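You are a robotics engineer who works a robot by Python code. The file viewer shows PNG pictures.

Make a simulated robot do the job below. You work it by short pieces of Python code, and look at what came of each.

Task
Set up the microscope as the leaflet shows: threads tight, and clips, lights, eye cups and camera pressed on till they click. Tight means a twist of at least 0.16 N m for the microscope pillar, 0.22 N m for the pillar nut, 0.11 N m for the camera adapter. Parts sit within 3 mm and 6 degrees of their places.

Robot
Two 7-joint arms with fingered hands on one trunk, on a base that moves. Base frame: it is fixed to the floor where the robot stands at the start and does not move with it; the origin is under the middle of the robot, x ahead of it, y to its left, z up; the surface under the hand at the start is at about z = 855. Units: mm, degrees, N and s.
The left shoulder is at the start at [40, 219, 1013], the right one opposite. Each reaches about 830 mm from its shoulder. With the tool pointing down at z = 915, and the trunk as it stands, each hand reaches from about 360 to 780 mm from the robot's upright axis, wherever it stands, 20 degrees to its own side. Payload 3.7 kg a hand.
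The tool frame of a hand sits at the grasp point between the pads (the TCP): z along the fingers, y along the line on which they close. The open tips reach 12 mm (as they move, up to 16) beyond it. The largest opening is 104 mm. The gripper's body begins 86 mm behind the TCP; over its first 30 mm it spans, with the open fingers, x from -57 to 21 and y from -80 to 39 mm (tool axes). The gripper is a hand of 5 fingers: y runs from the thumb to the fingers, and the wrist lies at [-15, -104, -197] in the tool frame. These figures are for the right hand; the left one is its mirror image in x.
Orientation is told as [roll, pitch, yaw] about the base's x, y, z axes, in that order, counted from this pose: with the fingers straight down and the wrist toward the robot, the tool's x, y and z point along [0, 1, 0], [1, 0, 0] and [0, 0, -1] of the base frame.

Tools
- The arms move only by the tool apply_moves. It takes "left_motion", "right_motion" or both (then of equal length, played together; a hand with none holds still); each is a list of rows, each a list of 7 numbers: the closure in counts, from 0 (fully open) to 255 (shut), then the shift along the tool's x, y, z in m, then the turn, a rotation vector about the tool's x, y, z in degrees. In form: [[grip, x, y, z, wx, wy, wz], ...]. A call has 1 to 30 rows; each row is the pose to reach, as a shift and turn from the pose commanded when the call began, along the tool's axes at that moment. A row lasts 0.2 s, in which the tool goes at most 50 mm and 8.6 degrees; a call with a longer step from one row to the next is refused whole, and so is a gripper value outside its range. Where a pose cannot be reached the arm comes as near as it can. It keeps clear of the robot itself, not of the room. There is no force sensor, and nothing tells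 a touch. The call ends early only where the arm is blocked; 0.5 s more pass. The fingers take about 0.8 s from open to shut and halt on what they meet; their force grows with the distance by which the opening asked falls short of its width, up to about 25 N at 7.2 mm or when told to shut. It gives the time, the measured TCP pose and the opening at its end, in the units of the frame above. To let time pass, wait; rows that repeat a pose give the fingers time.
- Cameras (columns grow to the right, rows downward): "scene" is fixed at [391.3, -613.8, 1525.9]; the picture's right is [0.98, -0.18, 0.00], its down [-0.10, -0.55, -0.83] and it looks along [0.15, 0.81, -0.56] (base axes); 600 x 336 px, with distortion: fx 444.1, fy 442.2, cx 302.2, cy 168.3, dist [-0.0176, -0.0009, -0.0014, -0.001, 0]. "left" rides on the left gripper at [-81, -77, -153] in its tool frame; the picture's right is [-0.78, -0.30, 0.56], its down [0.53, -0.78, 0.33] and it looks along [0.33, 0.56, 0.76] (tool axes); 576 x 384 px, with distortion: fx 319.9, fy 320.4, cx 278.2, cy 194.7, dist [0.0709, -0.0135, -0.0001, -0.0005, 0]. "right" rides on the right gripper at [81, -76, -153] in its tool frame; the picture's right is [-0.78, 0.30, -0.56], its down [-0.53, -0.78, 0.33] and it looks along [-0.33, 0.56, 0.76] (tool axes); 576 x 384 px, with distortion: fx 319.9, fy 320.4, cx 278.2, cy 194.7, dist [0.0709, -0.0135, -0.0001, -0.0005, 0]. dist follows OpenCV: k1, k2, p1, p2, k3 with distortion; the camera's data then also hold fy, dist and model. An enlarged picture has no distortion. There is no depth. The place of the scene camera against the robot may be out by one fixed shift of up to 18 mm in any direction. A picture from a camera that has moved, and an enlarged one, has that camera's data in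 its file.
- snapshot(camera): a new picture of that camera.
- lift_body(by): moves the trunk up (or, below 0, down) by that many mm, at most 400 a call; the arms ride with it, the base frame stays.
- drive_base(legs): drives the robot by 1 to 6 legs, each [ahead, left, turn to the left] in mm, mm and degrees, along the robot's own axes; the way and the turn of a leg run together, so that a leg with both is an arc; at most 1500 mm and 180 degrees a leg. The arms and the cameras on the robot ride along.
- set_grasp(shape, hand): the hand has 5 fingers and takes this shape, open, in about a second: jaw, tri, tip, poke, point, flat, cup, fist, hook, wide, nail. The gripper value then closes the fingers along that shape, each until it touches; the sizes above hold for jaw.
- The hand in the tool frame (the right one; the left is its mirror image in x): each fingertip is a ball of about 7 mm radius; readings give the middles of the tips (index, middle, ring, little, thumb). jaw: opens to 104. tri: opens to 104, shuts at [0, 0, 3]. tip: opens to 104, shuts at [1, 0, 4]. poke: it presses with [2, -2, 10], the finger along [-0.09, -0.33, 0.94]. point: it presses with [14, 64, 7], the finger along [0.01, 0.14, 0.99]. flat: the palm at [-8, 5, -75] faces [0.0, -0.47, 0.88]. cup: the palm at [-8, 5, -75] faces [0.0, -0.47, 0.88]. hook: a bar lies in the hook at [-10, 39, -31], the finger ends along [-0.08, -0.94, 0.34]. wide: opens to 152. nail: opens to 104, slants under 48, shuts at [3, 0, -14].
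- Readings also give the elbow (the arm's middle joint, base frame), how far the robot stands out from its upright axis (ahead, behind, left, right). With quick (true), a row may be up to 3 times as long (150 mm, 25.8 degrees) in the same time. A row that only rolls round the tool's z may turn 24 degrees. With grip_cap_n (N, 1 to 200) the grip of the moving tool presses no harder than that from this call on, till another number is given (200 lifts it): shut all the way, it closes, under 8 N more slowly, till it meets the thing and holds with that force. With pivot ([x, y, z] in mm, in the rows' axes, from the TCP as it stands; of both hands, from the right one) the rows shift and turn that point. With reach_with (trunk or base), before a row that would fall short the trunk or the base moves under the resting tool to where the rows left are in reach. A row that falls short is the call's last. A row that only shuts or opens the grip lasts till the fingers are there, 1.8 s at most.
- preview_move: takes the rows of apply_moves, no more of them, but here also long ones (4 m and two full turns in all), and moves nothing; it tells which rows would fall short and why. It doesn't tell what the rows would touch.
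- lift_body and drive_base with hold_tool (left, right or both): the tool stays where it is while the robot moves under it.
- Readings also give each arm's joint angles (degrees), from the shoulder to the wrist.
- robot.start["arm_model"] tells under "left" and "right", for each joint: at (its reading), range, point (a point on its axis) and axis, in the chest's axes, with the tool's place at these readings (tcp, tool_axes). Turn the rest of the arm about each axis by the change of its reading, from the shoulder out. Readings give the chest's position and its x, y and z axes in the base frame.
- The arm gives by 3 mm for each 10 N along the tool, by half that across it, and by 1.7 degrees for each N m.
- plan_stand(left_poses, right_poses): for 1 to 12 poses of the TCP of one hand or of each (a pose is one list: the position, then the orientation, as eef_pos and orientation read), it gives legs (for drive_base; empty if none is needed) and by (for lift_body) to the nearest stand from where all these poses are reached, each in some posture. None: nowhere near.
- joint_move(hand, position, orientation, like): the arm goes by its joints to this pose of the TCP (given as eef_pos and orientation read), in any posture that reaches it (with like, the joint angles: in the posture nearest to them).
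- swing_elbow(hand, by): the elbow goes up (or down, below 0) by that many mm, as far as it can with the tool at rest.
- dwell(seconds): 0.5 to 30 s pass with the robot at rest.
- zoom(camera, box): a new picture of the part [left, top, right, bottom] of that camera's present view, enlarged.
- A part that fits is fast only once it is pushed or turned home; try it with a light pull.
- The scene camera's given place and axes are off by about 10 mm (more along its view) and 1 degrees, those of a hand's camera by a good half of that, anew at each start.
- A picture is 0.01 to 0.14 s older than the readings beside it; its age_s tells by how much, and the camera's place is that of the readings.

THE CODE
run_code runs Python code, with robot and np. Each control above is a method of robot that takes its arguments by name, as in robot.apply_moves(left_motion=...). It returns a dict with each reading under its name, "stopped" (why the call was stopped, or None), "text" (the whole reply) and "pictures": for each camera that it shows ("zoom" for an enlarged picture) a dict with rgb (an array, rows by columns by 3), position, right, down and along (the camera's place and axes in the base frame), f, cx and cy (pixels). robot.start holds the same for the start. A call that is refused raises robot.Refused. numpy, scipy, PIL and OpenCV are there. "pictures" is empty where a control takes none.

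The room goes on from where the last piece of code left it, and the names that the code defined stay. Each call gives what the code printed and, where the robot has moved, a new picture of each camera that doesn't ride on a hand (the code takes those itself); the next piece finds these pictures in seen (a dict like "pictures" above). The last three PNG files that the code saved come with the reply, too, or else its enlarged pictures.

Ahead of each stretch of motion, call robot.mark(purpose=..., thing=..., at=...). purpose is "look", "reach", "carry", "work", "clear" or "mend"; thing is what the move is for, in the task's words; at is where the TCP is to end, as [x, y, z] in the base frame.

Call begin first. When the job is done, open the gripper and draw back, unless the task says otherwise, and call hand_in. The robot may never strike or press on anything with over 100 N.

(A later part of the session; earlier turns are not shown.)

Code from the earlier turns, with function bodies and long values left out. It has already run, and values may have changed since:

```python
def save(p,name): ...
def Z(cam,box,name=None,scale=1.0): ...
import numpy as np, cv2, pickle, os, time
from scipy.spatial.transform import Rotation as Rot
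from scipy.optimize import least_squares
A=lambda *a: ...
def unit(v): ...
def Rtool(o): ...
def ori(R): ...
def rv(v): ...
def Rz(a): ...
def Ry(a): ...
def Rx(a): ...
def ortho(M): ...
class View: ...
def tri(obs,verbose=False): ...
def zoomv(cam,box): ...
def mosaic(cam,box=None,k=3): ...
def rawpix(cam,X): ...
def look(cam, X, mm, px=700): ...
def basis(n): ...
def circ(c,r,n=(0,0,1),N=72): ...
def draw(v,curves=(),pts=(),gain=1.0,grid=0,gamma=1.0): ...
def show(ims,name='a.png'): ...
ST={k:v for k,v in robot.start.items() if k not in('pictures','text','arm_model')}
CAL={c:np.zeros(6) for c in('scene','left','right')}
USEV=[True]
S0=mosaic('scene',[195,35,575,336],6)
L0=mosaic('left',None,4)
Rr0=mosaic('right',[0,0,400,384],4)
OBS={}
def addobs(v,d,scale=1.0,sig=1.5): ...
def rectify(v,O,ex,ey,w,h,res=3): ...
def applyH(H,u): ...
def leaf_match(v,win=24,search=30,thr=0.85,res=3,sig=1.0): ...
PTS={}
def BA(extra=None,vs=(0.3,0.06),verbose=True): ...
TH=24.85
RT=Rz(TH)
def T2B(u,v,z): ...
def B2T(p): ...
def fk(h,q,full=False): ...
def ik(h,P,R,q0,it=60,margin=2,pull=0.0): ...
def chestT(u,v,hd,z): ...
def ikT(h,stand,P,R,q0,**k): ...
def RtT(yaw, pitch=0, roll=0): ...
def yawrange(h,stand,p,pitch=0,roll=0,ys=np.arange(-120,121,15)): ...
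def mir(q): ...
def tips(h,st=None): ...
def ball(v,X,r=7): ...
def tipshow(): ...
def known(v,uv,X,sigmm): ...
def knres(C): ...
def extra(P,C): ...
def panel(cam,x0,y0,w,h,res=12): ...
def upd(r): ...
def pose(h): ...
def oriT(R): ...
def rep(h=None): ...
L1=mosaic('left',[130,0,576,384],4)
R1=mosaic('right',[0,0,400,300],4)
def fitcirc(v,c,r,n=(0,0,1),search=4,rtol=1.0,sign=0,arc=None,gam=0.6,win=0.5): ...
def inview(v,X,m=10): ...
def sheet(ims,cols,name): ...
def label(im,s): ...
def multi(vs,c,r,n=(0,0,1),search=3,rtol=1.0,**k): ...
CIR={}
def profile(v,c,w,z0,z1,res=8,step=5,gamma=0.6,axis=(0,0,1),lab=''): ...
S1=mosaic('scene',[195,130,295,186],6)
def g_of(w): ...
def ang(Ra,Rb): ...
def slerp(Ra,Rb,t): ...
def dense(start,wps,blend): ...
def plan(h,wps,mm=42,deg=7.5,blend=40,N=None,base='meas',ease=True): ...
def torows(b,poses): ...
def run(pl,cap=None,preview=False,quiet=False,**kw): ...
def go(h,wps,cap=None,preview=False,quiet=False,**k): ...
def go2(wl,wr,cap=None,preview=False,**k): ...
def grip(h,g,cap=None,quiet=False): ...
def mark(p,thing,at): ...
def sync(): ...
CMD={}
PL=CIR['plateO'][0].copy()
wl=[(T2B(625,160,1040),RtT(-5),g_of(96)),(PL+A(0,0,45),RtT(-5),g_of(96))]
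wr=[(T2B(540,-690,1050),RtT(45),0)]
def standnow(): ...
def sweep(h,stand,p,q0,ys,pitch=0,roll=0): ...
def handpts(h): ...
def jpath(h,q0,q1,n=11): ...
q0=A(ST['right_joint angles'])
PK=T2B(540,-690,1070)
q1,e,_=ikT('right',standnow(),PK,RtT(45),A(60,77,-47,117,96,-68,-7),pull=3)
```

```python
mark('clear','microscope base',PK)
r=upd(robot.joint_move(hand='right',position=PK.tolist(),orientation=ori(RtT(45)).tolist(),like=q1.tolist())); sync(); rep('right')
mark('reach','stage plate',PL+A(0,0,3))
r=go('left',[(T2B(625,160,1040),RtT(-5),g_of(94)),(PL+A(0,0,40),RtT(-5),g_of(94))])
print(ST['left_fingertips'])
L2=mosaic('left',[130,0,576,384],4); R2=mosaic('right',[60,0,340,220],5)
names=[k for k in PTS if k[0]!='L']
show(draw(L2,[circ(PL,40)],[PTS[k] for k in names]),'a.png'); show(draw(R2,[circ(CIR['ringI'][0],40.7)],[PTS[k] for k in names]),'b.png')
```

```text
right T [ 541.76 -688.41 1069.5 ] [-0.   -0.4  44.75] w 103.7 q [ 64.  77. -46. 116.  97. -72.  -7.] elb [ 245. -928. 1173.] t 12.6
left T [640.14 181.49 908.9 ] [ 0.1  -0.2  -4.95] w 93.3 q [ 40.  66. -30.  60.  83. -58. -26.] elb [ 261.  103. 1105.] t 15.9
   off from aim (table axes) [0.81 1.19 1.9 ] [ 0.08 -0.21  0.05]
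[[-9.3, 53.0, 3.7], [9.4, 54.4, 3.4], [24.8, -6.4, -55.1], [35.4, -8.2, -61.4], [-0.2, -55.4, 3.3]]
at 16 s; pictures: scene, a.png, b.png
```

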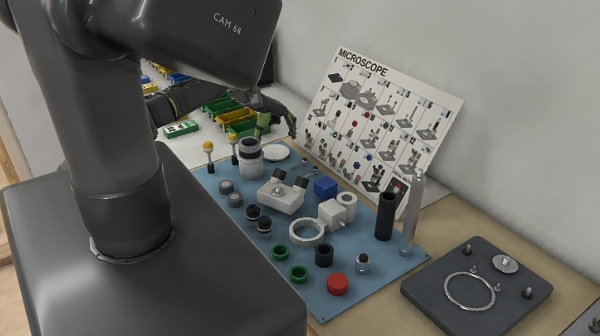

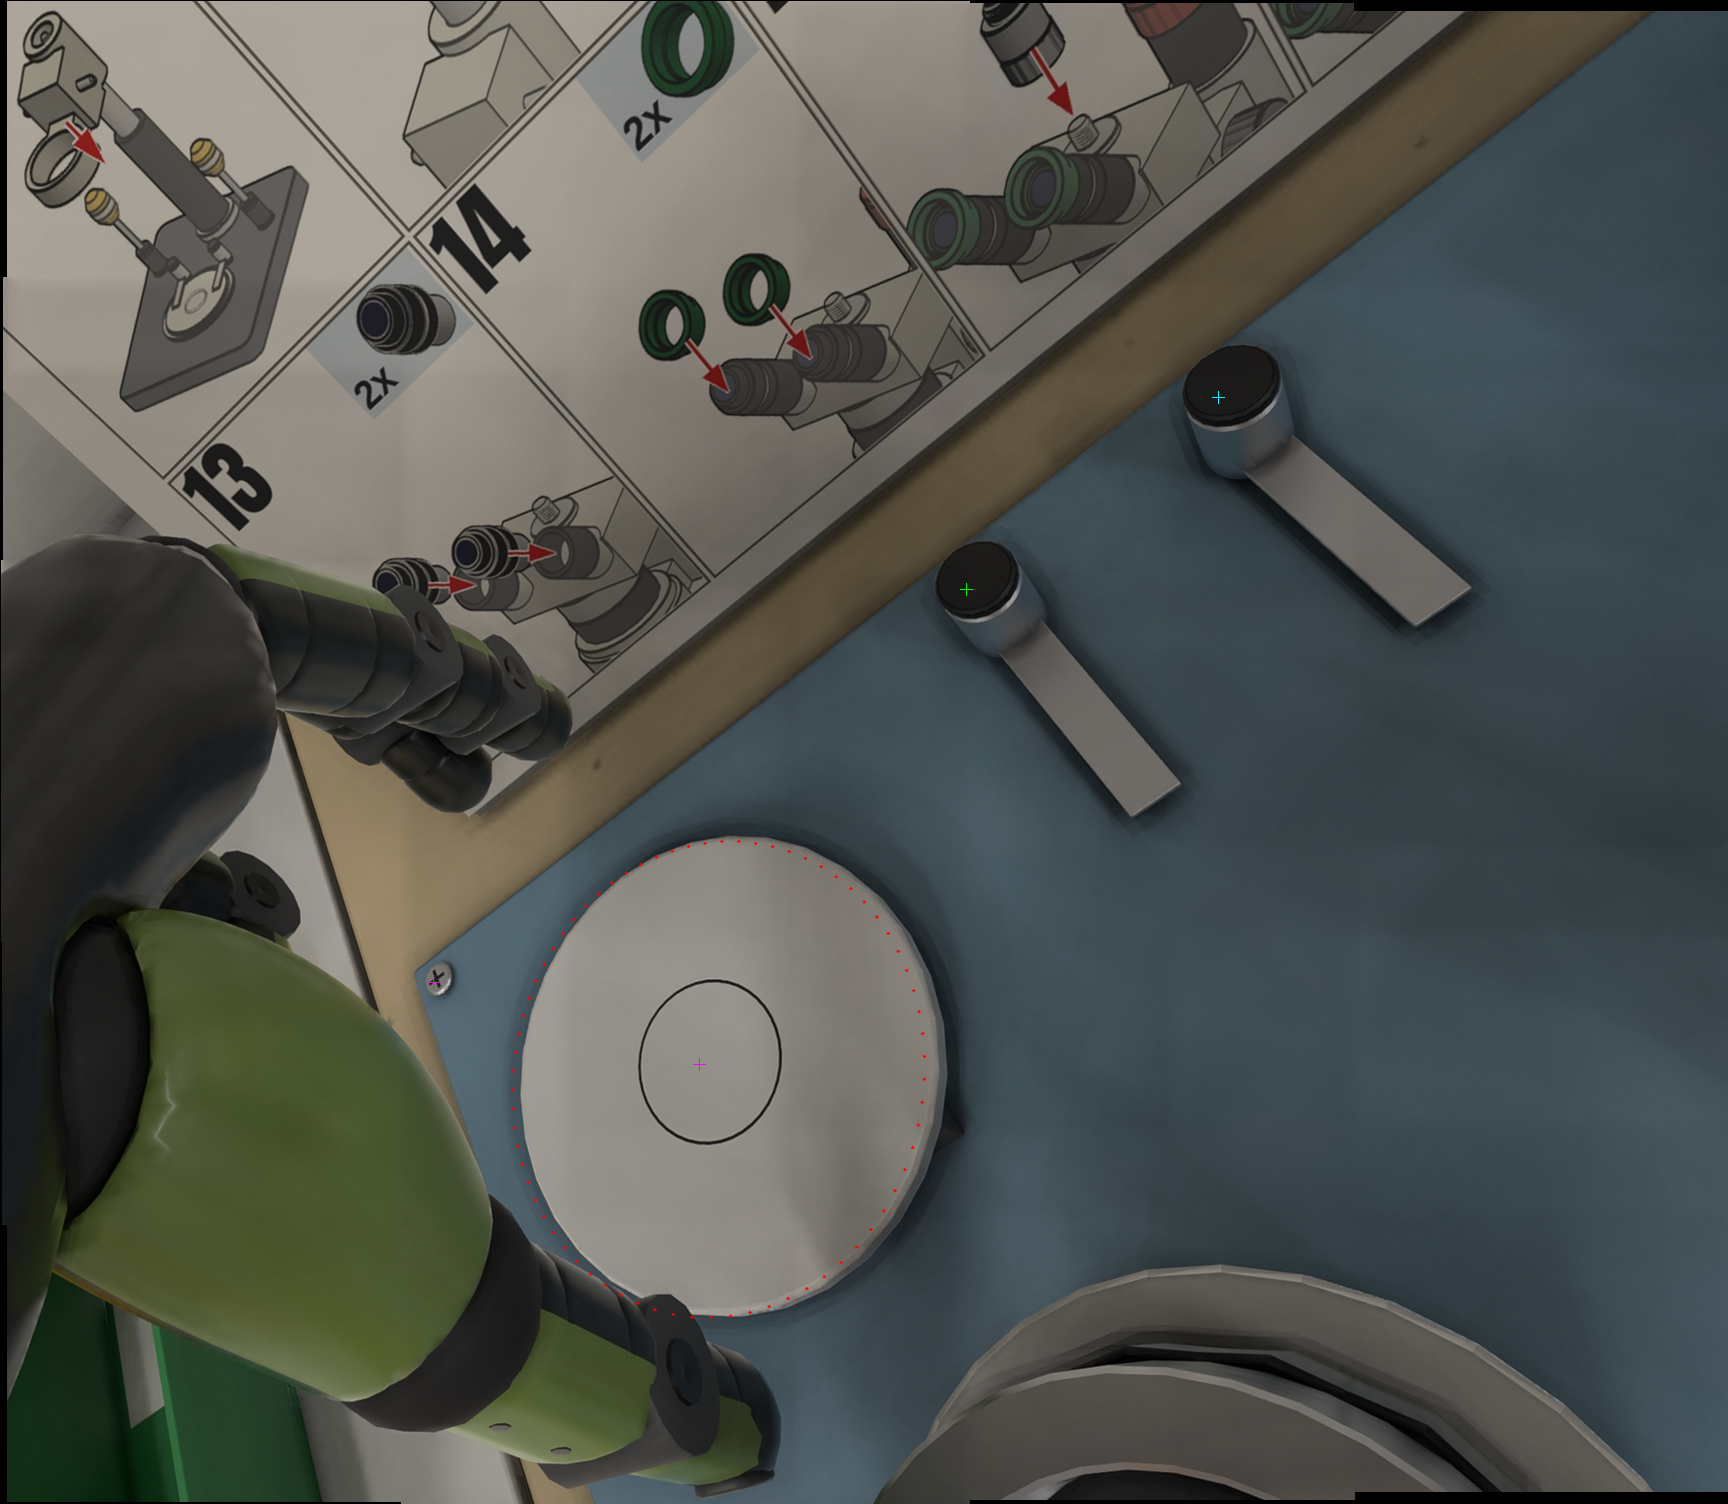

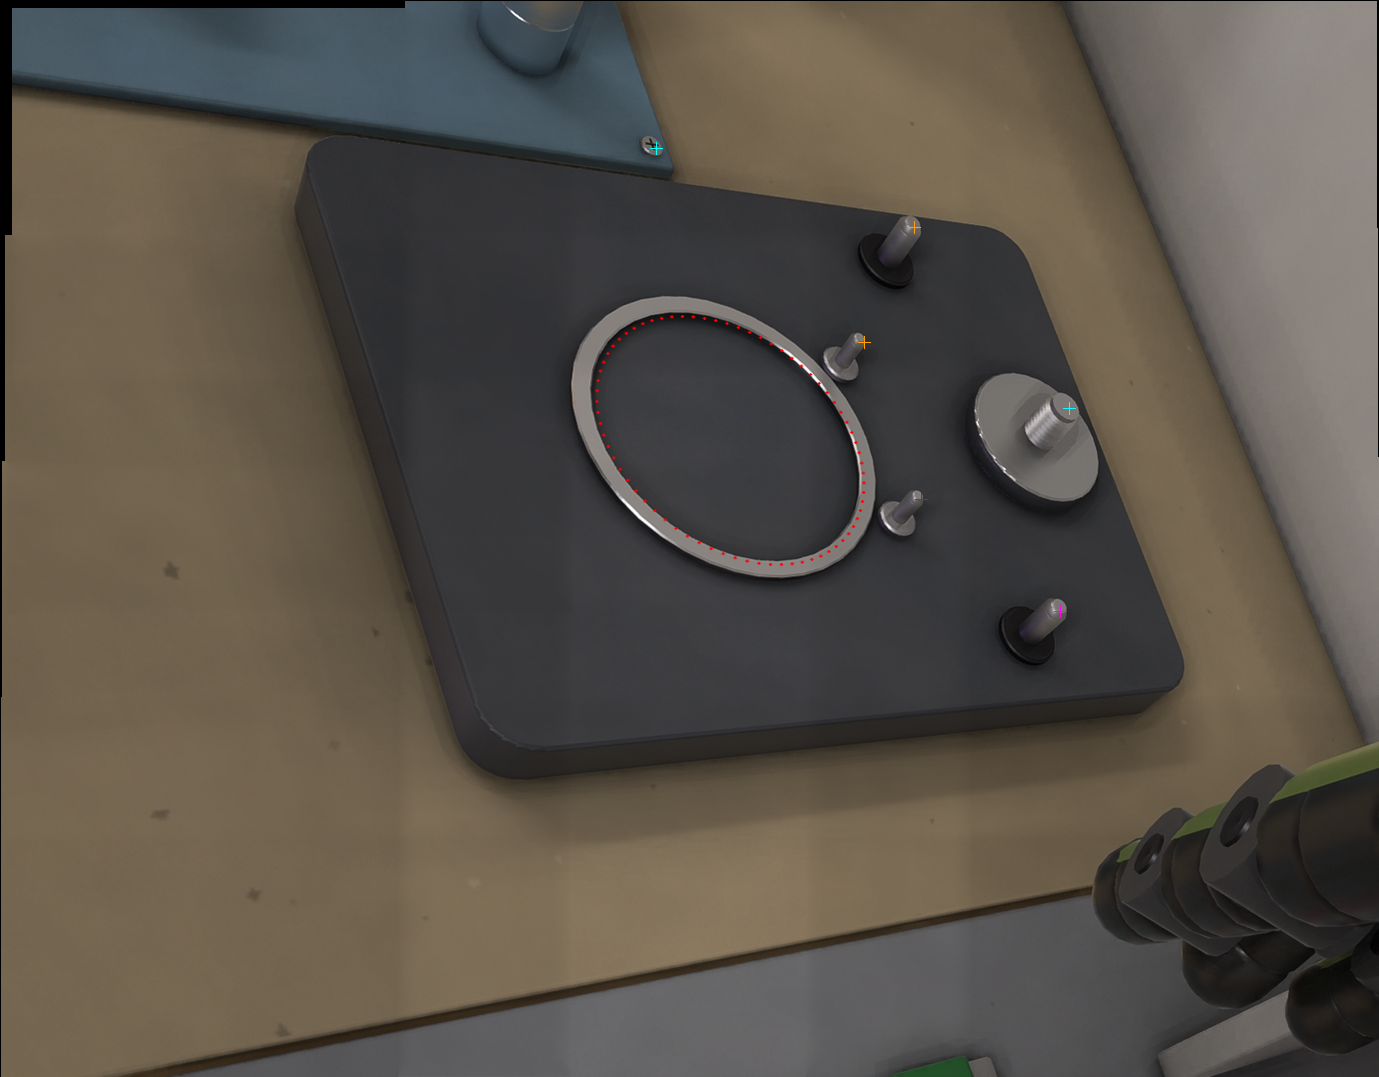

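```python
S2=mosaic('scene',[400,232,530,310],6)
def crops(lst,mm=6,px=200,name='a.png',cols=7,gamma=0.8):
    global CR; CR=[]; ims=[]
    for i,(k,v) in enumerate(lst):
        c=v.around(PTS[k],mm,px); CR.append((k,c)); im=draw(c,gamma=gamma)
        for x in range(0,px,20):
            for y in range(0,px,20): im[y,x]=(255,255,0)
        cv2.drawMarker(im,(px//2,px//2),(255,0,0),cv2.MARKER_CROSS,7,1)
        ims.append(label(im,'%d %s'%(i,k)))
    sheet(ims,cols,name)
lst=[(k,v) for v in (S2,R1,R2) for k in('cpL','cpR','lpL','lpR','stud','scrFR')]+[(k,Rr0) for k in('cpL','cpR','lpR','stud','scrNR')]+[('scrNR',S0)]+[('scrFL',v) for v in(L0,L1,L2)]+[('plate',v) for v in(L2,)]
crops(lst,cols=6)
print(leaf_match(L2,thr=0.8))
```

```text
8
at 16 s; pictures: a.png
```

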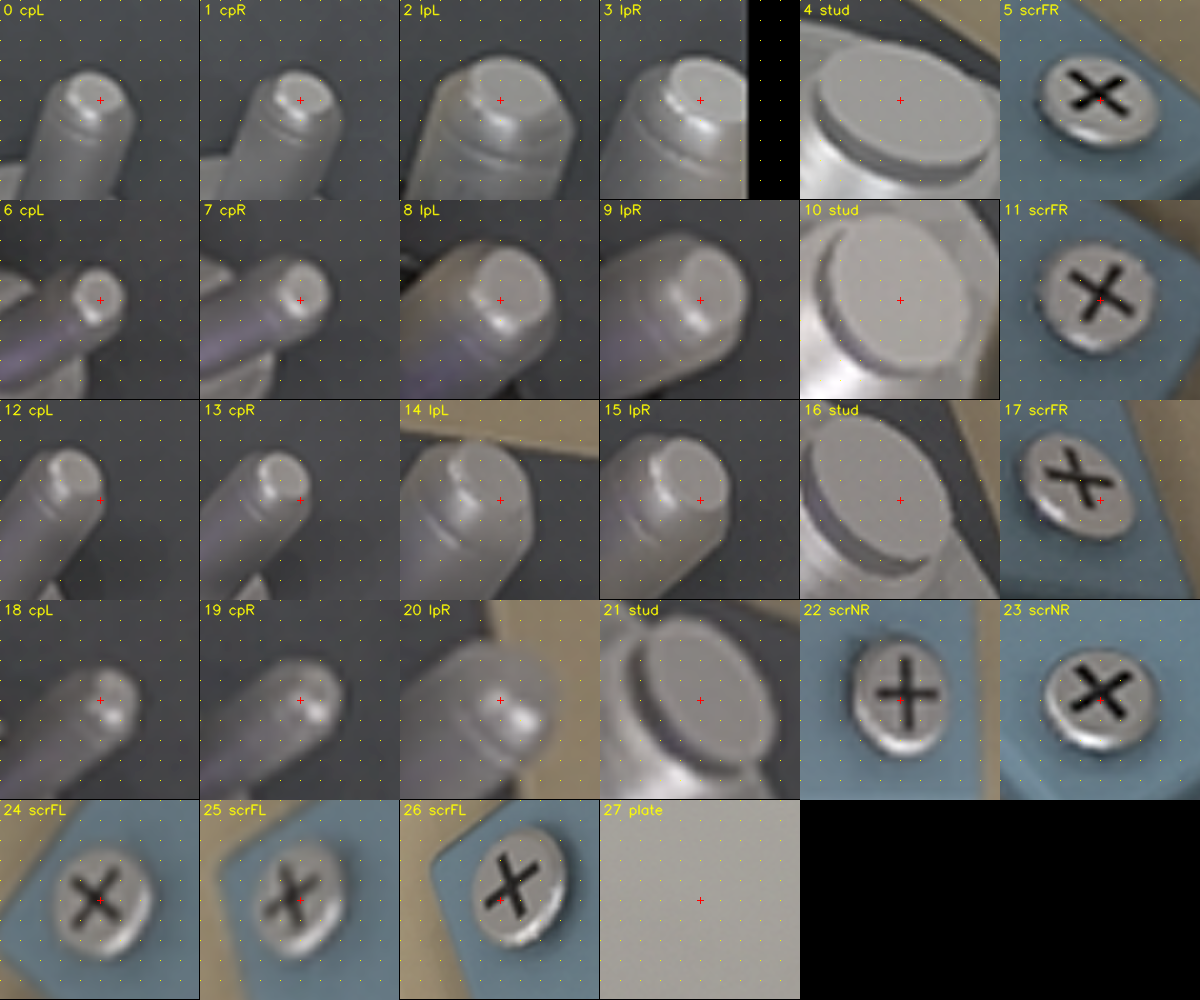

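```python
def picks(d,cols,px=200,sig=2.5):
    for i,(x,y) in d.items():
        k,c=CR[i]; OBS.setdefault(k,[]).append((c,A(x-(i%cols)*px,y-(i//cols)*px),sig))
for k in ['cpL','cpR','lpL','lpR','stud','scrFR','scrNR','scrFL']: OBS[k]=[]
picks({0:(96,93),1:(305,93),2:(516,88),3:(712,90),4:(908,103),5:(1099,93),6:(99,293),7:(306,290),8:(514,286),9:(713,286),10:(900,292),11:(1101,292),12:(77,473),13:(285,477),14:(492,476),15:(694,473),16:(880,487),17:(1081,478),21:(710,690),22:(907,694),23:(1101,692),24:(96,898),25:(292,895),26:(511,885)},6)
def obscirc(k,fs,sigmm=0.15,reset=True):
    if reset: OBS[k]=[]
    for v,p,rr,q in fs:
        OBS.setdefault(k,[]).append((v,v.proj(p),sigmm*v.f/np.linalg.norm(p-v.pose()[0])))
for k in ['knA','knB','sleeve','spL','spS','nut','adap','cup1','cup2','hstud','pil']: obscirc(k,CIR[k][2],0.15 if k not in('hstud','pil','adap') else 0.3)
# plate: dark centre ring, found as the middle of its two edges
def darkring(v,c,r,search=3):
    a=fitcirc(v,c,r-0.25,search=search,rtol=0.3,sign=-1); b=fitcirc(v,a[0],r+0.25,search=0.6,rtol=0.3,sign=1); return (v,(a[0]+b[0])/2,(a[1]+b[1])/2,min(a[2],b[2]))
fs=[darkring(v,PL,13.6) for v in(S1,L0,L1,L2)]; print([(B2T(f[1]),f[2],f[3]) for f in fs]); obscirc('plate',fs)
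addobs(L2,dict(cl1=(976,576),cl2=(1231,382)),1,3)
for k in('ey1','ey2'):
    c,r,fs=multi([S0,Rr0,L1],PTS[k],8.3,search=1.2,rtol=0.6); print(k,B2T(c),r,[f[3] for f in fs]); obscirc(k,fs)
BA(extra,vs=(0.4,0.12))
print(np.array(knres(np.array([CAL[c] for c in('scene','left','right')]))))
for k,p in PTS.items():
    if k[0]!='L': print(k,B2T(p))
```

```text
[(array([639.35, 180.73, 867.  ]), np.float64(13.641615485831803), 0.611111111111111), (array([639.28, 180.24, 867.  ]), np.float64(13.638599767062466), 1.0), (array([639.49, 180.3 , 867.  ]), np.float64(13.625153925607018), 0.8666666666666667), (array([639.04, 178.51, 867.  ]), np.float64(13.713648354541764), 1.0)]
ey1 [447.49 -33.11 903.93] 8.45912099340083 [0.28888888888888886, 0.9333333333333333, 0.9777777777777777]
ey2 [447.96 -80.34 903.61] 8.479927945097463 [0.3777777777777778, 0.9555555555555556, 0.8444444444444444]
rms 0.5882910413315987 n 276 it 6
scene [-10.64  -7.38  12.37  -0.39   0.26  -0.49] +- [1.33 0.91 1.   0.05 0.08 0.07]
left [ 1.06 -2.44 -1.67  0.1   0.33 -0.06] +- [0.52 0.52 0.73 0.11 0.1  0.1 ]
right [ 4.08 -4.96 -4.41 -0.12 -0.22  0.09] +- [0.59 0.5  0.68 0.1  0.1  0.09]
left [ 280.2  317.6 1299.5] [ 0.13  0.    0.3  -0.03  0.01 -0.01]
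left [ 396.8   90.8 1296.4] [ 0.04 -0.37 -0.71  0.13  0.04 -0.06]
left [ 459.9  328.8 1060.8] [-0.27  0.28  0.39 -0.08 -0.07  0.05]
right [ 348.3  119.4 1278. ] [ 0.2  -0.23  0.66 -0.07 -0.09 -0.06]
right [ 545.2  -61.2 1277.1] [-0.52 -0.01 -0.5   0.05 -0.06  0.01]
right [ 678.5 -442.3 1219.1] [ 0.07  0.   -0.16  0.07  0.02  0.04]
big [('ey1', 'scene', [-8.2, 3.5]), ('ey2', 'scene', [-8.5, 2.7])]
[ 0.4  -0.85 -0.09  0.11  0.18  0.2   0.22 -0.31  0.87  0.64  0.39  0.53  0.92  0.88 -0.42  0.01  0.05 -0.57]
scrNR [ 418.77 -323.34  855.42]
pil [ 659.36 -291.02 1068.01]
stud [ 781.76 -441.77  895.14]
lpR [ 751.68 -509.59  890.88]
cpL [ 718.94 -414.41  885.78]
cpR [ 718.7  -468.55  885.83]
hstud [521.71 -21.03 917.57]
adap [ 555.18 -275.36  893.43]
nut [ 484.91 -282.98  875.09]
knA [454.02 112.69 875.73]
knB [448.16  55.17 875.76]
cl1 [680.84  95.96 871.37]
cl2 [680.59  47.75 871.37]
plate [638.93 179.45 867.97]
body [539.28 137.81 954.16]
sleeve [ 632.66 -130.81  909.57]
spL [ 659.51 -226.06  963.48]
spS [ 506.69 -212.3   887.34]
ey1 [447.44 -32.82 904.05]
ey2 [447.78 -80.01 904.04]
cup1 [ 442.06 -149.27  870.13]
cup2 [ 439.16 -220.18  870.13]
scrFR [ 692.34 -324.2   855.4 ]
scrFL [694.37 232.3  855.44]
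lpL [ 752.19 -373.52  890.83]
at 16 s; pictures: none, as the robot has not moved
```

```python
for k in('ey1','ey2'): OBS[k]=[o for o in OBS[k] if o[0].cam!='scene']
BA(extra,vs=(0.5,0.12),verbose=False)
def toread(v,X):
    # the point X as it lies against this rest's readings
    USEV[0]=True; p,R=v.pose(); USEV[0]=False; p2,R2_=v.pose(); USEV[0]=True
    return p2+R2_@(R.T@(A(X)-p))
def tohand(h,X): P,R=pose(h); return R.T@(A(X)-P)
PL=toread(L2,PTS['plate']); print(B2T(PTS['plate']),B2T(PL),tohand('left',PL))
Rg=RtT(-5)
mark('reach','stage plate',PL+A(0,0,2.3))
r=go('left',[(PL+A(0,0,2.3),Rg)],mm=18)
Sx=look('scene',PL,65,800); Lx=look('left',PL,65,800)
show([draw(v,[ball(v,X) for X in tips('left')[[0,1,4]]]+[circ(PL,40)],gamma=0.7) for v in(Sx,Lx)],'a.png')
```

```text
[638.96 179.39 867.99] [638.89 178.47 868.15] [-3.19 -1.13 40.74]
left T [637.93 176.01 870.4 ] [-0.3   0.2  -4.85] w 93.3 q [ 38.  65. -32.  58.  86. -53. -28.] elb [ 260.   95. 1091.] t 17.3
   off from aim (table axes) [-0.96 -2.46 -0.05] [-0.28  0.23  0.15]
at 17 s; pictures: scene, a.png
```

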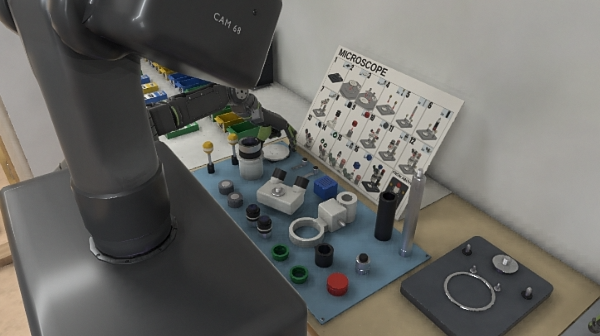

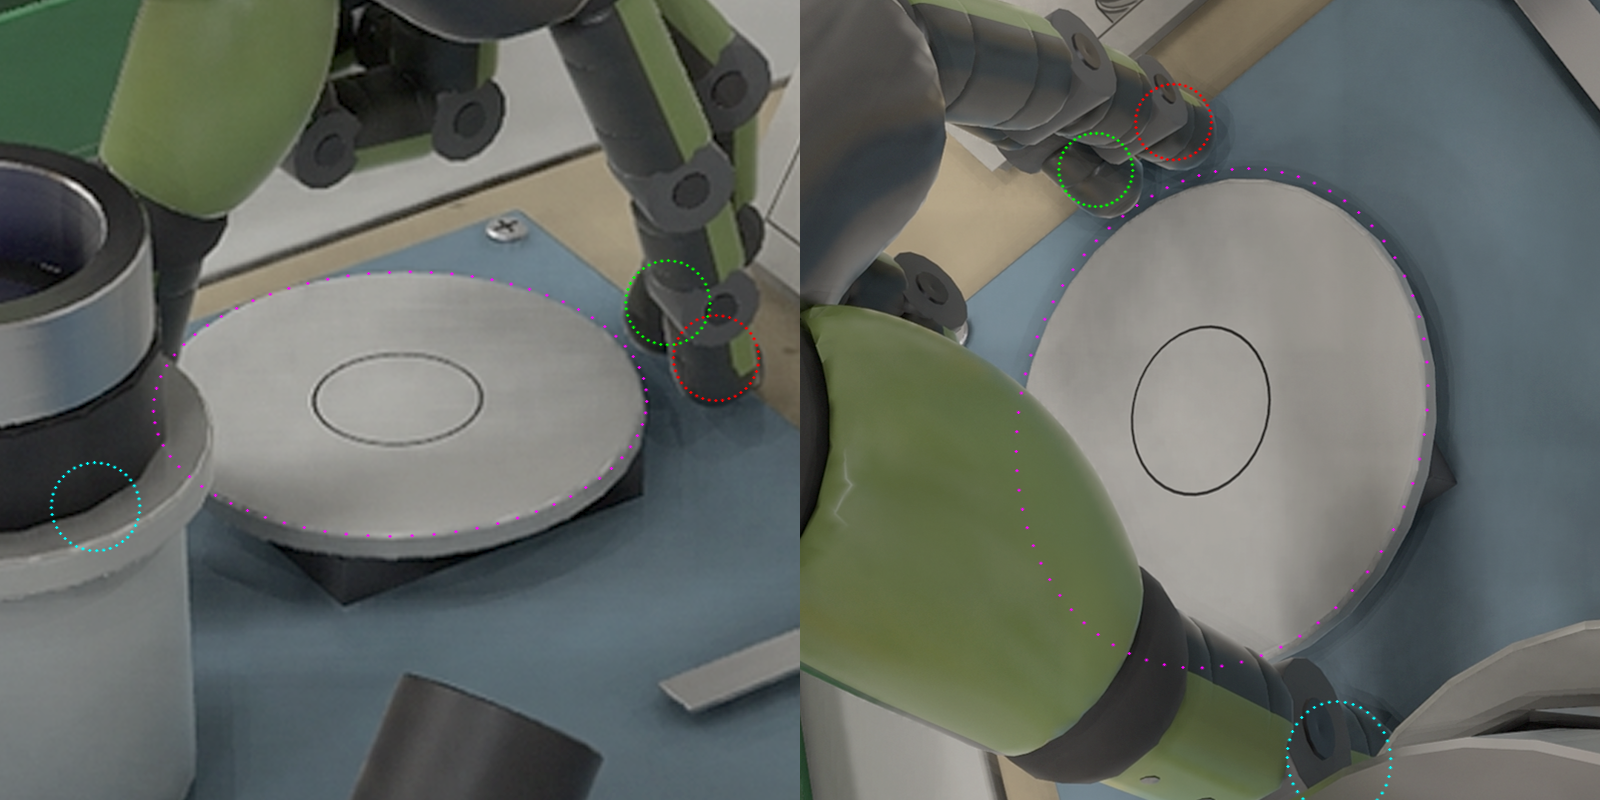

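```python
def inhand(h,v,X):
    # point seen in the hand's own camera -> tool frame (free of reading noise)
    return (Rtool(v.state[h+'_orientation']).T)@(toread(v,X)-A(v.state[h+'_eef_pos']))
f=darkring(Lx,PL,13.64); print(f[1:],inhand('left',Lx,f[1]))
p=Lx.pose()[0]; X=p+(f[1]-p)*13.64/f[2]; print('by size',inhand('left',Lx,X))
for v in (L0,L1,L2,Lx):
    Rt=Rtool(v.state['left_orientation']); print(Rt.T@(v.p0-A(v.state['left_eef_pos'])),Rot.from_matrix(Rt.T@v.R0).as_rotvec(degrees=True))
```

```text
(array([503.47, 430.88, 868.15]), np.float64(13.505330492340509), 1.0) [ 3.39 -0.28  2.23]
by size [4.26 0.49 3.78]
[ -81.57  -77.29 -153.97] [ -38.63  -38.66 -143.58]
[ -80.09  -77.16 -152.21] [ -38.73  -38.37 -143.73]
[ -83.16  -77.21 -152.32] [ -38.56  -38.49 -143.61]
[ -80.86  -78.2  -151.41] [ -38.56  -38.5  -143.48]
at 17 s; pictures: none, as the robot has not moved
```

```python
MLOG={'left':[],'right':[]}
def mlog(v):
    h=v.cam; Rt=Rtool(v.state[h+'_orientation'])
    if all(k!=v.key for k,_,_ in MLOG[h]): MLOG[h].append((v.key,Rt.T@(v.p0-A(v.state[h+'_eef_pos'])),Rt.T@v.R0))
for v in (L0,L1,L2,Lx,Rr0,R1,R2): mlog(v)
NOM={'left':A(-81,-77,-153),'right':A(81,-76,-153)}
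def mount(h):
    ps=[p for _,p,_ in MLOG[h]]+[NOM[h]]*8
    return np.mean(ps,0),ortho(np.mean([R for _,_,R in MLOG[h]],0))
def camtool(v):
    mp,mR=mount(v.cam); R=v.R0@mR.T; return v.p0-R@mp,R
def inhand(v,X):
    P,R=camtool(v); return R.T@(toread(v,X)-P)
def snap(h):
    r=robot.snapshot(camera=h); v=View(h,r['pictures'][h]); mlog(v); return v
def rel(h,d,R=None,g=None):
    # waypoint: shift d (base axes) from the commanded pose
    return (CMD[h][0]+A(d),CMD[h][1] if R is None else R,g)
print(mount('left')[0],mount('right')[0],inhand(Lx,f[1]),inhand(Lx,X))
d=CMD['left'][1]@A(3.0,0.8,0)
r=go('left',[rel('left',d,g=g_of(86))],base='cmd',quiet=True)
r=grip('left',255,cap=12)
mark('carry','stage plate',CIR['ringI'][0]+A(0,0,8))
r=go('left',[rel('left',(0,0,25))],base='cmd',mm=15); print(ST['left_fingertips'])
Lx=look('left',tips('left')[[0,1,4,4]].mean(0),65,800); mlog(Lx); Sx=look('scene',pose('left')[0],65,800)
show([draw(v,[],gamma=0.7) for v in(Sx,Lx)],'a.png')
```

```text
[ -81.14  -77.16 -152.83] [  81.2   -76.01 -152.57] [3.27 0.62 0.8 ] [4.13 1.39 2.34]
left T [638.4  178.44 870.9 ] [-0.3   0.2  -4.85] w 80.7 q [ 38.  64. -32.  56.  86. -53. -29.] elb [ 262.   95. 1096.] t 19.4
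   tips [[-9.0, 46.6, 4.3], [8.5, 44.5, 4.1], [26.1, -5.0, -65.7], [37.0, -4.6, -70.8], [0.6, -44.1, 4.1]]
left T [639.92 181.48 895.  ] [-0.2   0.2  -4.85] w 80.6 q [ 41.  66. -32.  58.  85. -56. -28.] elb [ 260.  100. 1104.] t 20.3
   off from aim (table axes) [-0.03  0.09 -0.45] [-0.18  0.22  0.15]
[[-8.8, 46.3, 3.4], [8.5, 44.5, 4.1], [24.9, -3.8, -66.0], [37.0, -4.6, -70.8], [0.1, -43.2, 3.4]]
at 20 s; pictures: scene, a.png
```

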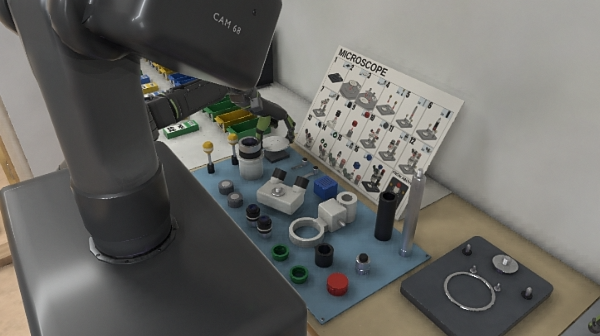

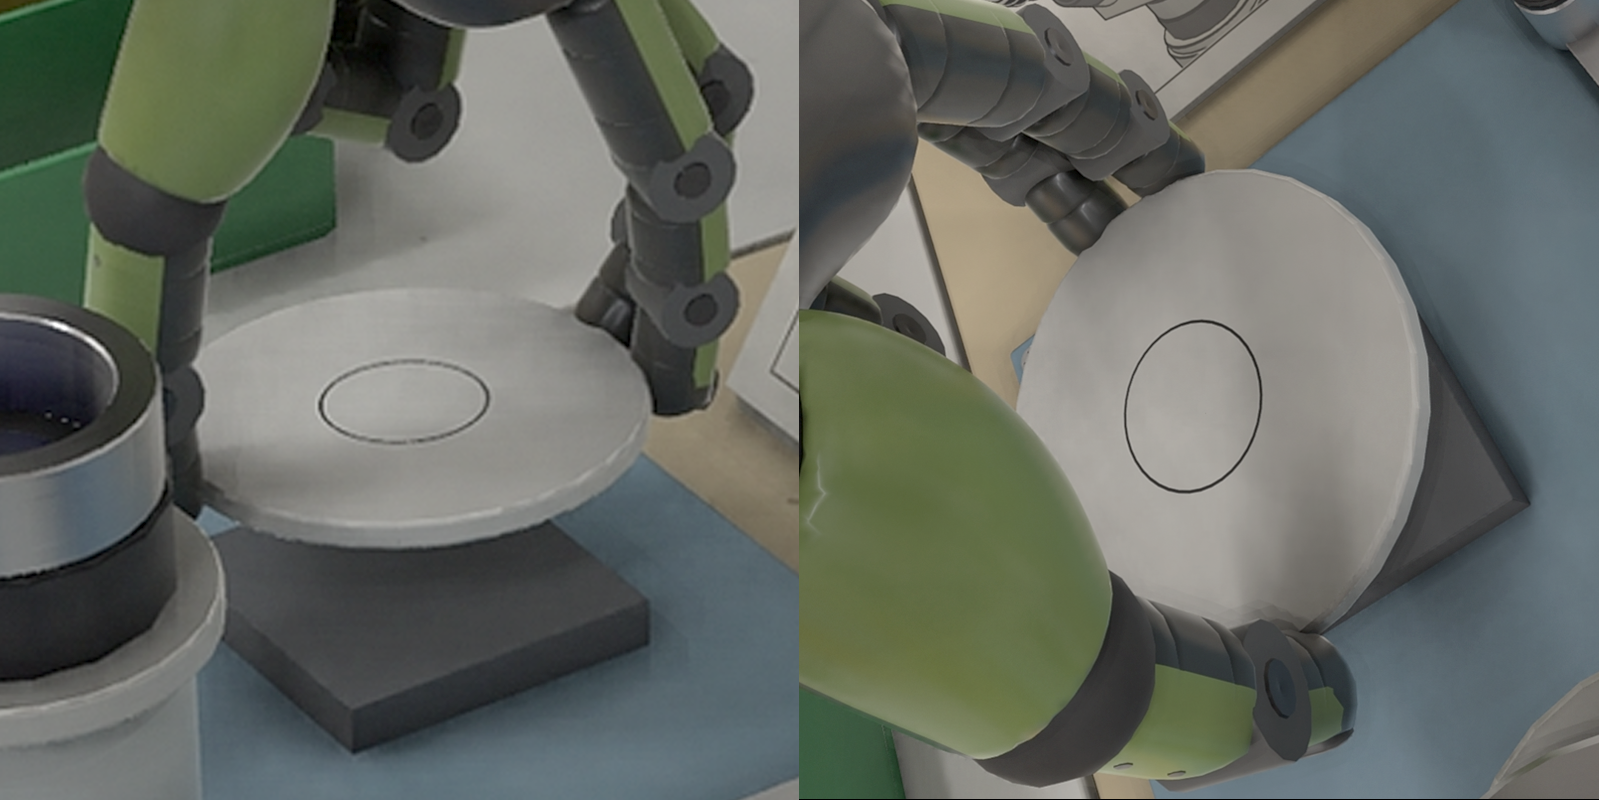

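```python
lib6=r'''
def edgepts(v,pts,win,sign=0,ridge=False,gam=0.6,blur=1.0):
    # pts: closed or open polyline in 3D; finds the strongest edge along the picture normal within +-win mm
    u=v.proj(pts); t=np.gradient(u,axis=0); nn=np.c_[t[:,1],-t[:,0]]; nn/=np.linalg.norm(nn,axis=1,keepdims=True)+1e-9
    if ((u-u.mean(0))*nn).sum()<0: nn=-nn
    sc=v.f/np.linalg.norm(pts.mean(0)-v.pose()[0]); ds=np.arange(-win*sc,win*sc+.01,0.25)
    g=cv2.GaussianBlur(((v.img/255.)**gam).astype('f4'),(0,0),blur)
    S=lambda d: cv2.remap(g,(u[:,0,None]+nn[:,0,None]*(ds+d)).astype('f4'),(u[:,1,None]+nn[:,1,None]*(ds+d)).astype('f4'),cv2.INTER_LINEAR)
    if ridge: m=(np.minimum(S(0.6*sc),S(-0.6*sc))-S(0)).mean(-1)
    else:
        D=S(1)-S(-1); m=sign*D.mean(-1) if sign else np.linalg.norm(D,axis=-1)
    k=m.argmax(1); s=m.max(1); ok=(k>0)&(k<len(ds)-1)&(s>0.3*np.median(s))&(s>0.004)
    return u+nn*ds[k][:,None],nn,ok,sc
def fit3d(items,c,n,wins=(2.0,1.0,0.5),pn=None,pc=None,freer=False):
    # items: (view, height along axis, radius, options); one axis (c,n) for all
    c=A(c); n=unit(n); dr=0; c00=c.copy(); n00=n.copy()
    for win in wins:
        a,b=basis(n); t=np.linspace(0,2*np.pi,90,endpoint=False); E=[]
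        for it in items:
            v,h,r=it[:3]; o=dict(it[3]) if len(it)>3 else {}; arc=o.pop('arc',None); dirs=np.outer(np.cos(t),a)+np.outer(np.sin(t),b)
            e,nn,ok,sc=edgepts(v,c+n*h+(r+dr)*dirs,win,**o)
            if arc is not None:
                w=v.pose()[0]-c; w=unit(w-n*(w@n)); ok&=(dirs@w>arc[0])&(dirs@w<arc[1])
            E.append((v,h,r,e[ok],nn[ok],sc,dirs[ok]))
        def res(x):
            Q=Rot.from_rotvec(np.radians(a*x[3]+b*x[4])).as_matrix(); out=[((v.proj(c+x[:3]+(n*h+(r+dr+x[5])*d)@Q.T)-e)*nn).sum(1)/sc for v,h,r,e,nn,sc,d in E]
            pr=[(dr+x[5])*(0.01 if freer else 100)]
            pr+=list(np.degrees(np.cross(Q@n,n00))*(0.1/pn if pn else 1e-4))+list((c+x[:3]-c00)*(0.1/A(pc) if pc is not None else 1e-4))
            return np.concatenate(out+[pr])
        def loss(z):
            r=np.array([np.log1p(z),1/(1+z),-1/(1+z)**2]); r[0,-7:]=z[-7:]; r[1,-7:]=1; r[2,-7:]=0; return r
        o=least_squares(res,np.zeros(6),loss=loss,f_scale=max(0.08,win/6)); x=o.x
        c=c+x[:3]; n=Rot.from_rotvec(np.radians(a*x[3]+b*x[4])).as_matrix()@n; dr+=x[5]
    k=np.cumsum([0]+[len(e[3]) for e in E]); q=[int((np.abs(o.fun[k[i]:k[i+1]])<0.2).sum()) for i in range(len(E))]
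    return c,n,dr,q
def tilt(n): t=B2T(n); return np.degrees([np.arctan2(t[0],t[2]),np.arctan2(t[1],t[2])])
'''
open('lib6.py','w').write(lib6); exec(lib6)
P,R=camtool(Lx); c0=P+R@A(0.5,1.5,1.5)
c,n,dr,q=fit3d([(Lx,0,13.64,dict(ridge=True))],c0,(0,0,1),wins=(3,1.5,0.7)); print(inhand(Lx,c),tilt(n),q)
c,n,dr,q=fit3d([(Lx,0,13.64,dict(ridge=True)),(Lx,0,39.7,dict(arc=(-1,-0.1)))],c,n,wins=(1.2,0.7,0.5)); print(inhand(Lx,c),B2T(c),tilt(n),q)
c2,n2,dr,q=fit3d([(Sx,0,13.64,dict(ridge=True))],c,n,wins=(3,1.5,0.7)); print(B2T(c2),tilt(n2),q)
show([draw(Sx,[circ(c2,13.64,n2),circ(c2,39.7,n2)]),draw(Lx,[circ(c,13.64,n),circ(c,39.7,n)])],'a.png')
```

```text
[0.36 1.06 2.14] [0.16 3.16] [90]
[0.28 0.99 2.  ] [640.23 182.1  893.51] [0.56 3.25] [90, 17]
[642.81 185.02 892.  ] [-0.12  2.9 ] [90]
at 20 s; pictures: a.png
```

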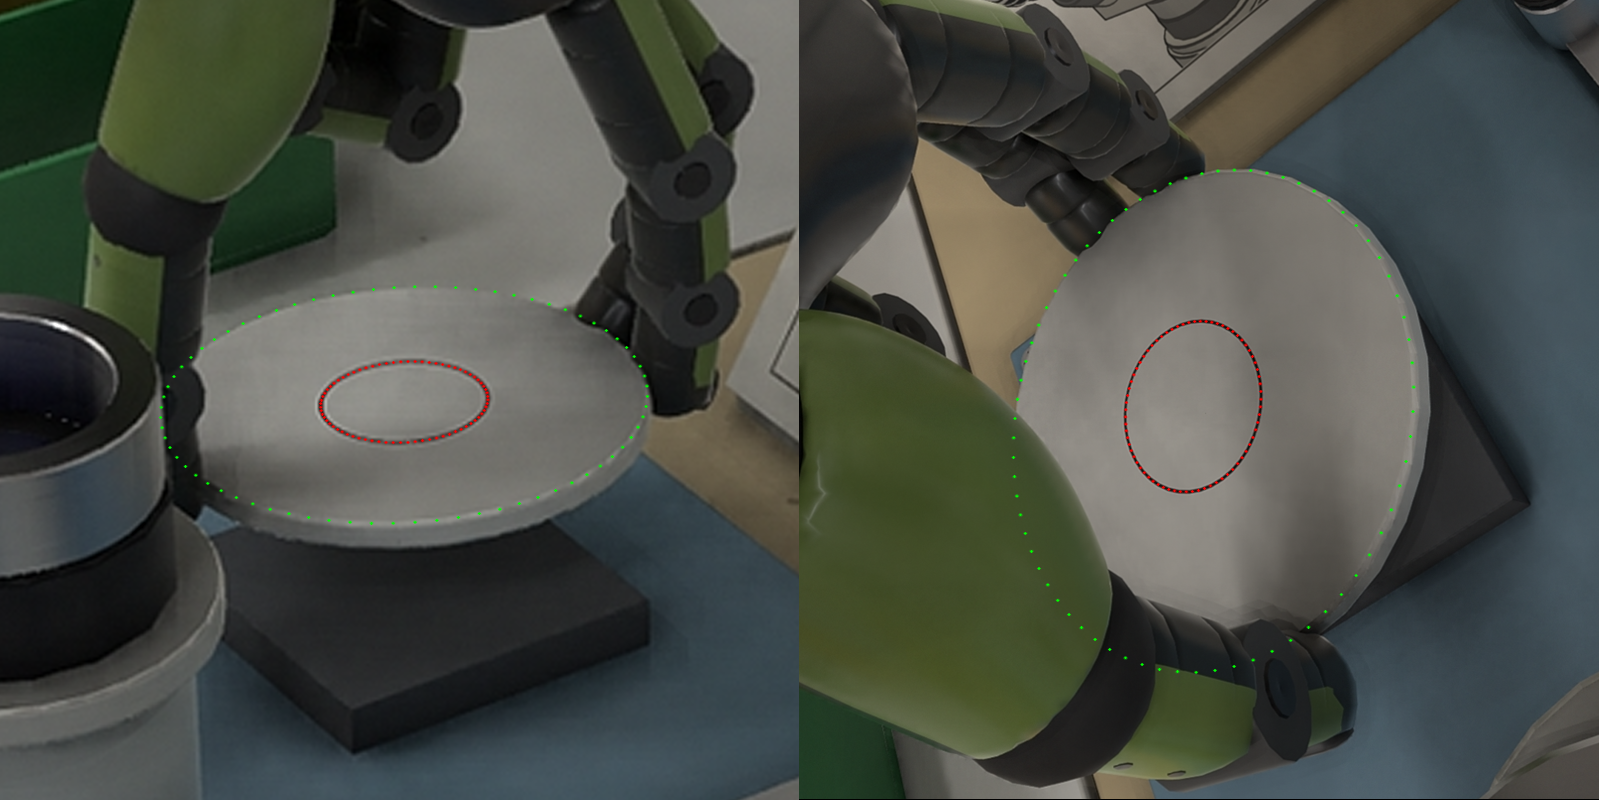

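```python
hp=inhand(Lx,c); hn=camtool(Lx)[1].T@unit(n+n2)
def align(R,a,b):
    # smallest turn of the tool that brings its vector a onto the base vector b
    x=R@unit(a); b=unit(b); w=np.cross(x,b); s=np.linalg.norm(w)
    return R if s<1e-9 else Rot.from_rotvec(w/s*np.arctan2(s,x@b)).as_matrix()@R
UP=A(0,0,1)
rc,rn,dr,q=fit3d([(v,0,r,dict(sign=s)) for v in(S2,R1,R2) for r,s in((40.9,1),(45.7,-1))],T2B(672.3,-441.3,873),UP,wins=(1.5,1,0.5),pn=0.05); print(B2T(rc),tilt(rn),q)
for v in(S2,R1,R2):
    for r,s in((40.9,1),(45.7,-1)):
        f=fitcirc(v,rc,r,search=1,rtol=0.8,sign=s); print(B2T(f[0]),f[1:])
RING=rc
Rp=align(RtT(0),hn,UP); Pp=RING+A(0,0,22)-Rp@hp
wl=[(T2B(625,160,1010),None),(T2B(540,-120,1015),None),(T2B(545,-385,1000),Rp),(Pp+A(0,0,40),Rp),(Pp,Rp)]
go('left',wl,base='cmd',preview=True,blend=60)
```

```text
[ 671.77 -441.48  873.78] [-0.03  0.03] [41, 48, 38, 57, 42, 50]
[ 671.37 -441.57  873.78] (np.float64(40.5343175223348), 0.7666666666666667)
[ 671.44 -441.56  873.78] (np.float64(46.0273488995475), 0.5555555555555556)
[ 671.4  -441.28  873.78] (np.float64(40.504213795857744), 0.8333333333333334)
[ 671.49 -441.36  873.78] (np.float64(45.96430699060745), 0.6888888888888889)
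[ 671.42 -441.8   873.78] (np.float64(40.52092469301509), 0.7777777777777778)
[ 671.45 -441.62  873.78] (np.float64(46.036784768350024), 0.7)
22 rows: every row is in reach
left fingertips at the last pose, as now bent (base frame): [[840.0, -109.0, 893.0], [832.0, -93.0, 894.0], [782.0, -102.0, 965.0], [777.0, -92.0, 971.0], [756.0, -138.0, 894.0]]
at 20 s; pictures: scene
```

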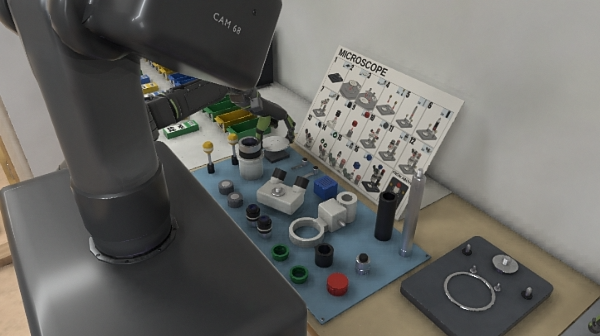

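```python
RING=T2B(671.43,-441.53,873.6); Pp=RING+A(0,0,20)-Rp@hp
wl[-2]=(Pp+A(0,0,40),Rp); wl[-1]=(Pp,Rp)
mark('carry','stage plate',RING+A(0,0,8))
r=go('left',wl,base='cmd',blend=60,mm=40)
def platelook():
    global Lx,Sx,Rx_
    c=CMD['left'][0]+CMD['left'][1]@hp
    Lx=look('left',c-A(0,0,8),70,900); mlog(Lx); Sx=look('scene',c-A(0,0,8),70,800); Rx_=look('right',c-A(0,0,8),70,800)
    out=[]
    for v in(Lx,Sx,Rx_):
        cc,nn,dr,q=fit3d([(v,0,13.64,dict(ridge=True))],c,UP,wins=(4,1.5,0.7)); out.append((v,cc,nn)); print(v.cam,B2T(cc),tilt(nn),q)
    print('hand',inhand(Lx,out[0][1]),B2T(camtool(Lx)[0]),oriT(camtool(Lx)[1]))
    show([draw(v,[circ(cc,13.64,nn),circ(RING,46),circ(RING,40.5)]) for v,cc,nn in out[:2]],'a.png'); v,cc,nn=out[2]; show(draw(v,[circ(cc,13.64,nn),circ(RING,46),circ(RING,40.5)]),'b.png')
    return out
o=platelook()
```

```text
left T [ 669.59 -442.13  896.4 ] [ 2.9   0.4  -0.05] w 79.4 q [ 72.   8. -85.  82.  36. -82.  75.] elb [ 460. -161. 1104.] t 25.9
   off from aim (table axes) [-0.86 -0.22  0.82] [ 0.03  0.12 -0.06]
left [ 671.52 -442.51  893.55] [ 0.7  -2.27] [90]
scene [ 672.46 -443.79  894.29] [ 1.01 -2.42] [54]
right [ 674.76 -442.41  894.07] [ 0.65 -2.27] [90]
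hand [0.1  1.25 1.95] [ 670.29 -442.7   895.5 ] [ 2.78  0.44 -0.02]
at 26 s; pictures: scene, a.png, b.png
```

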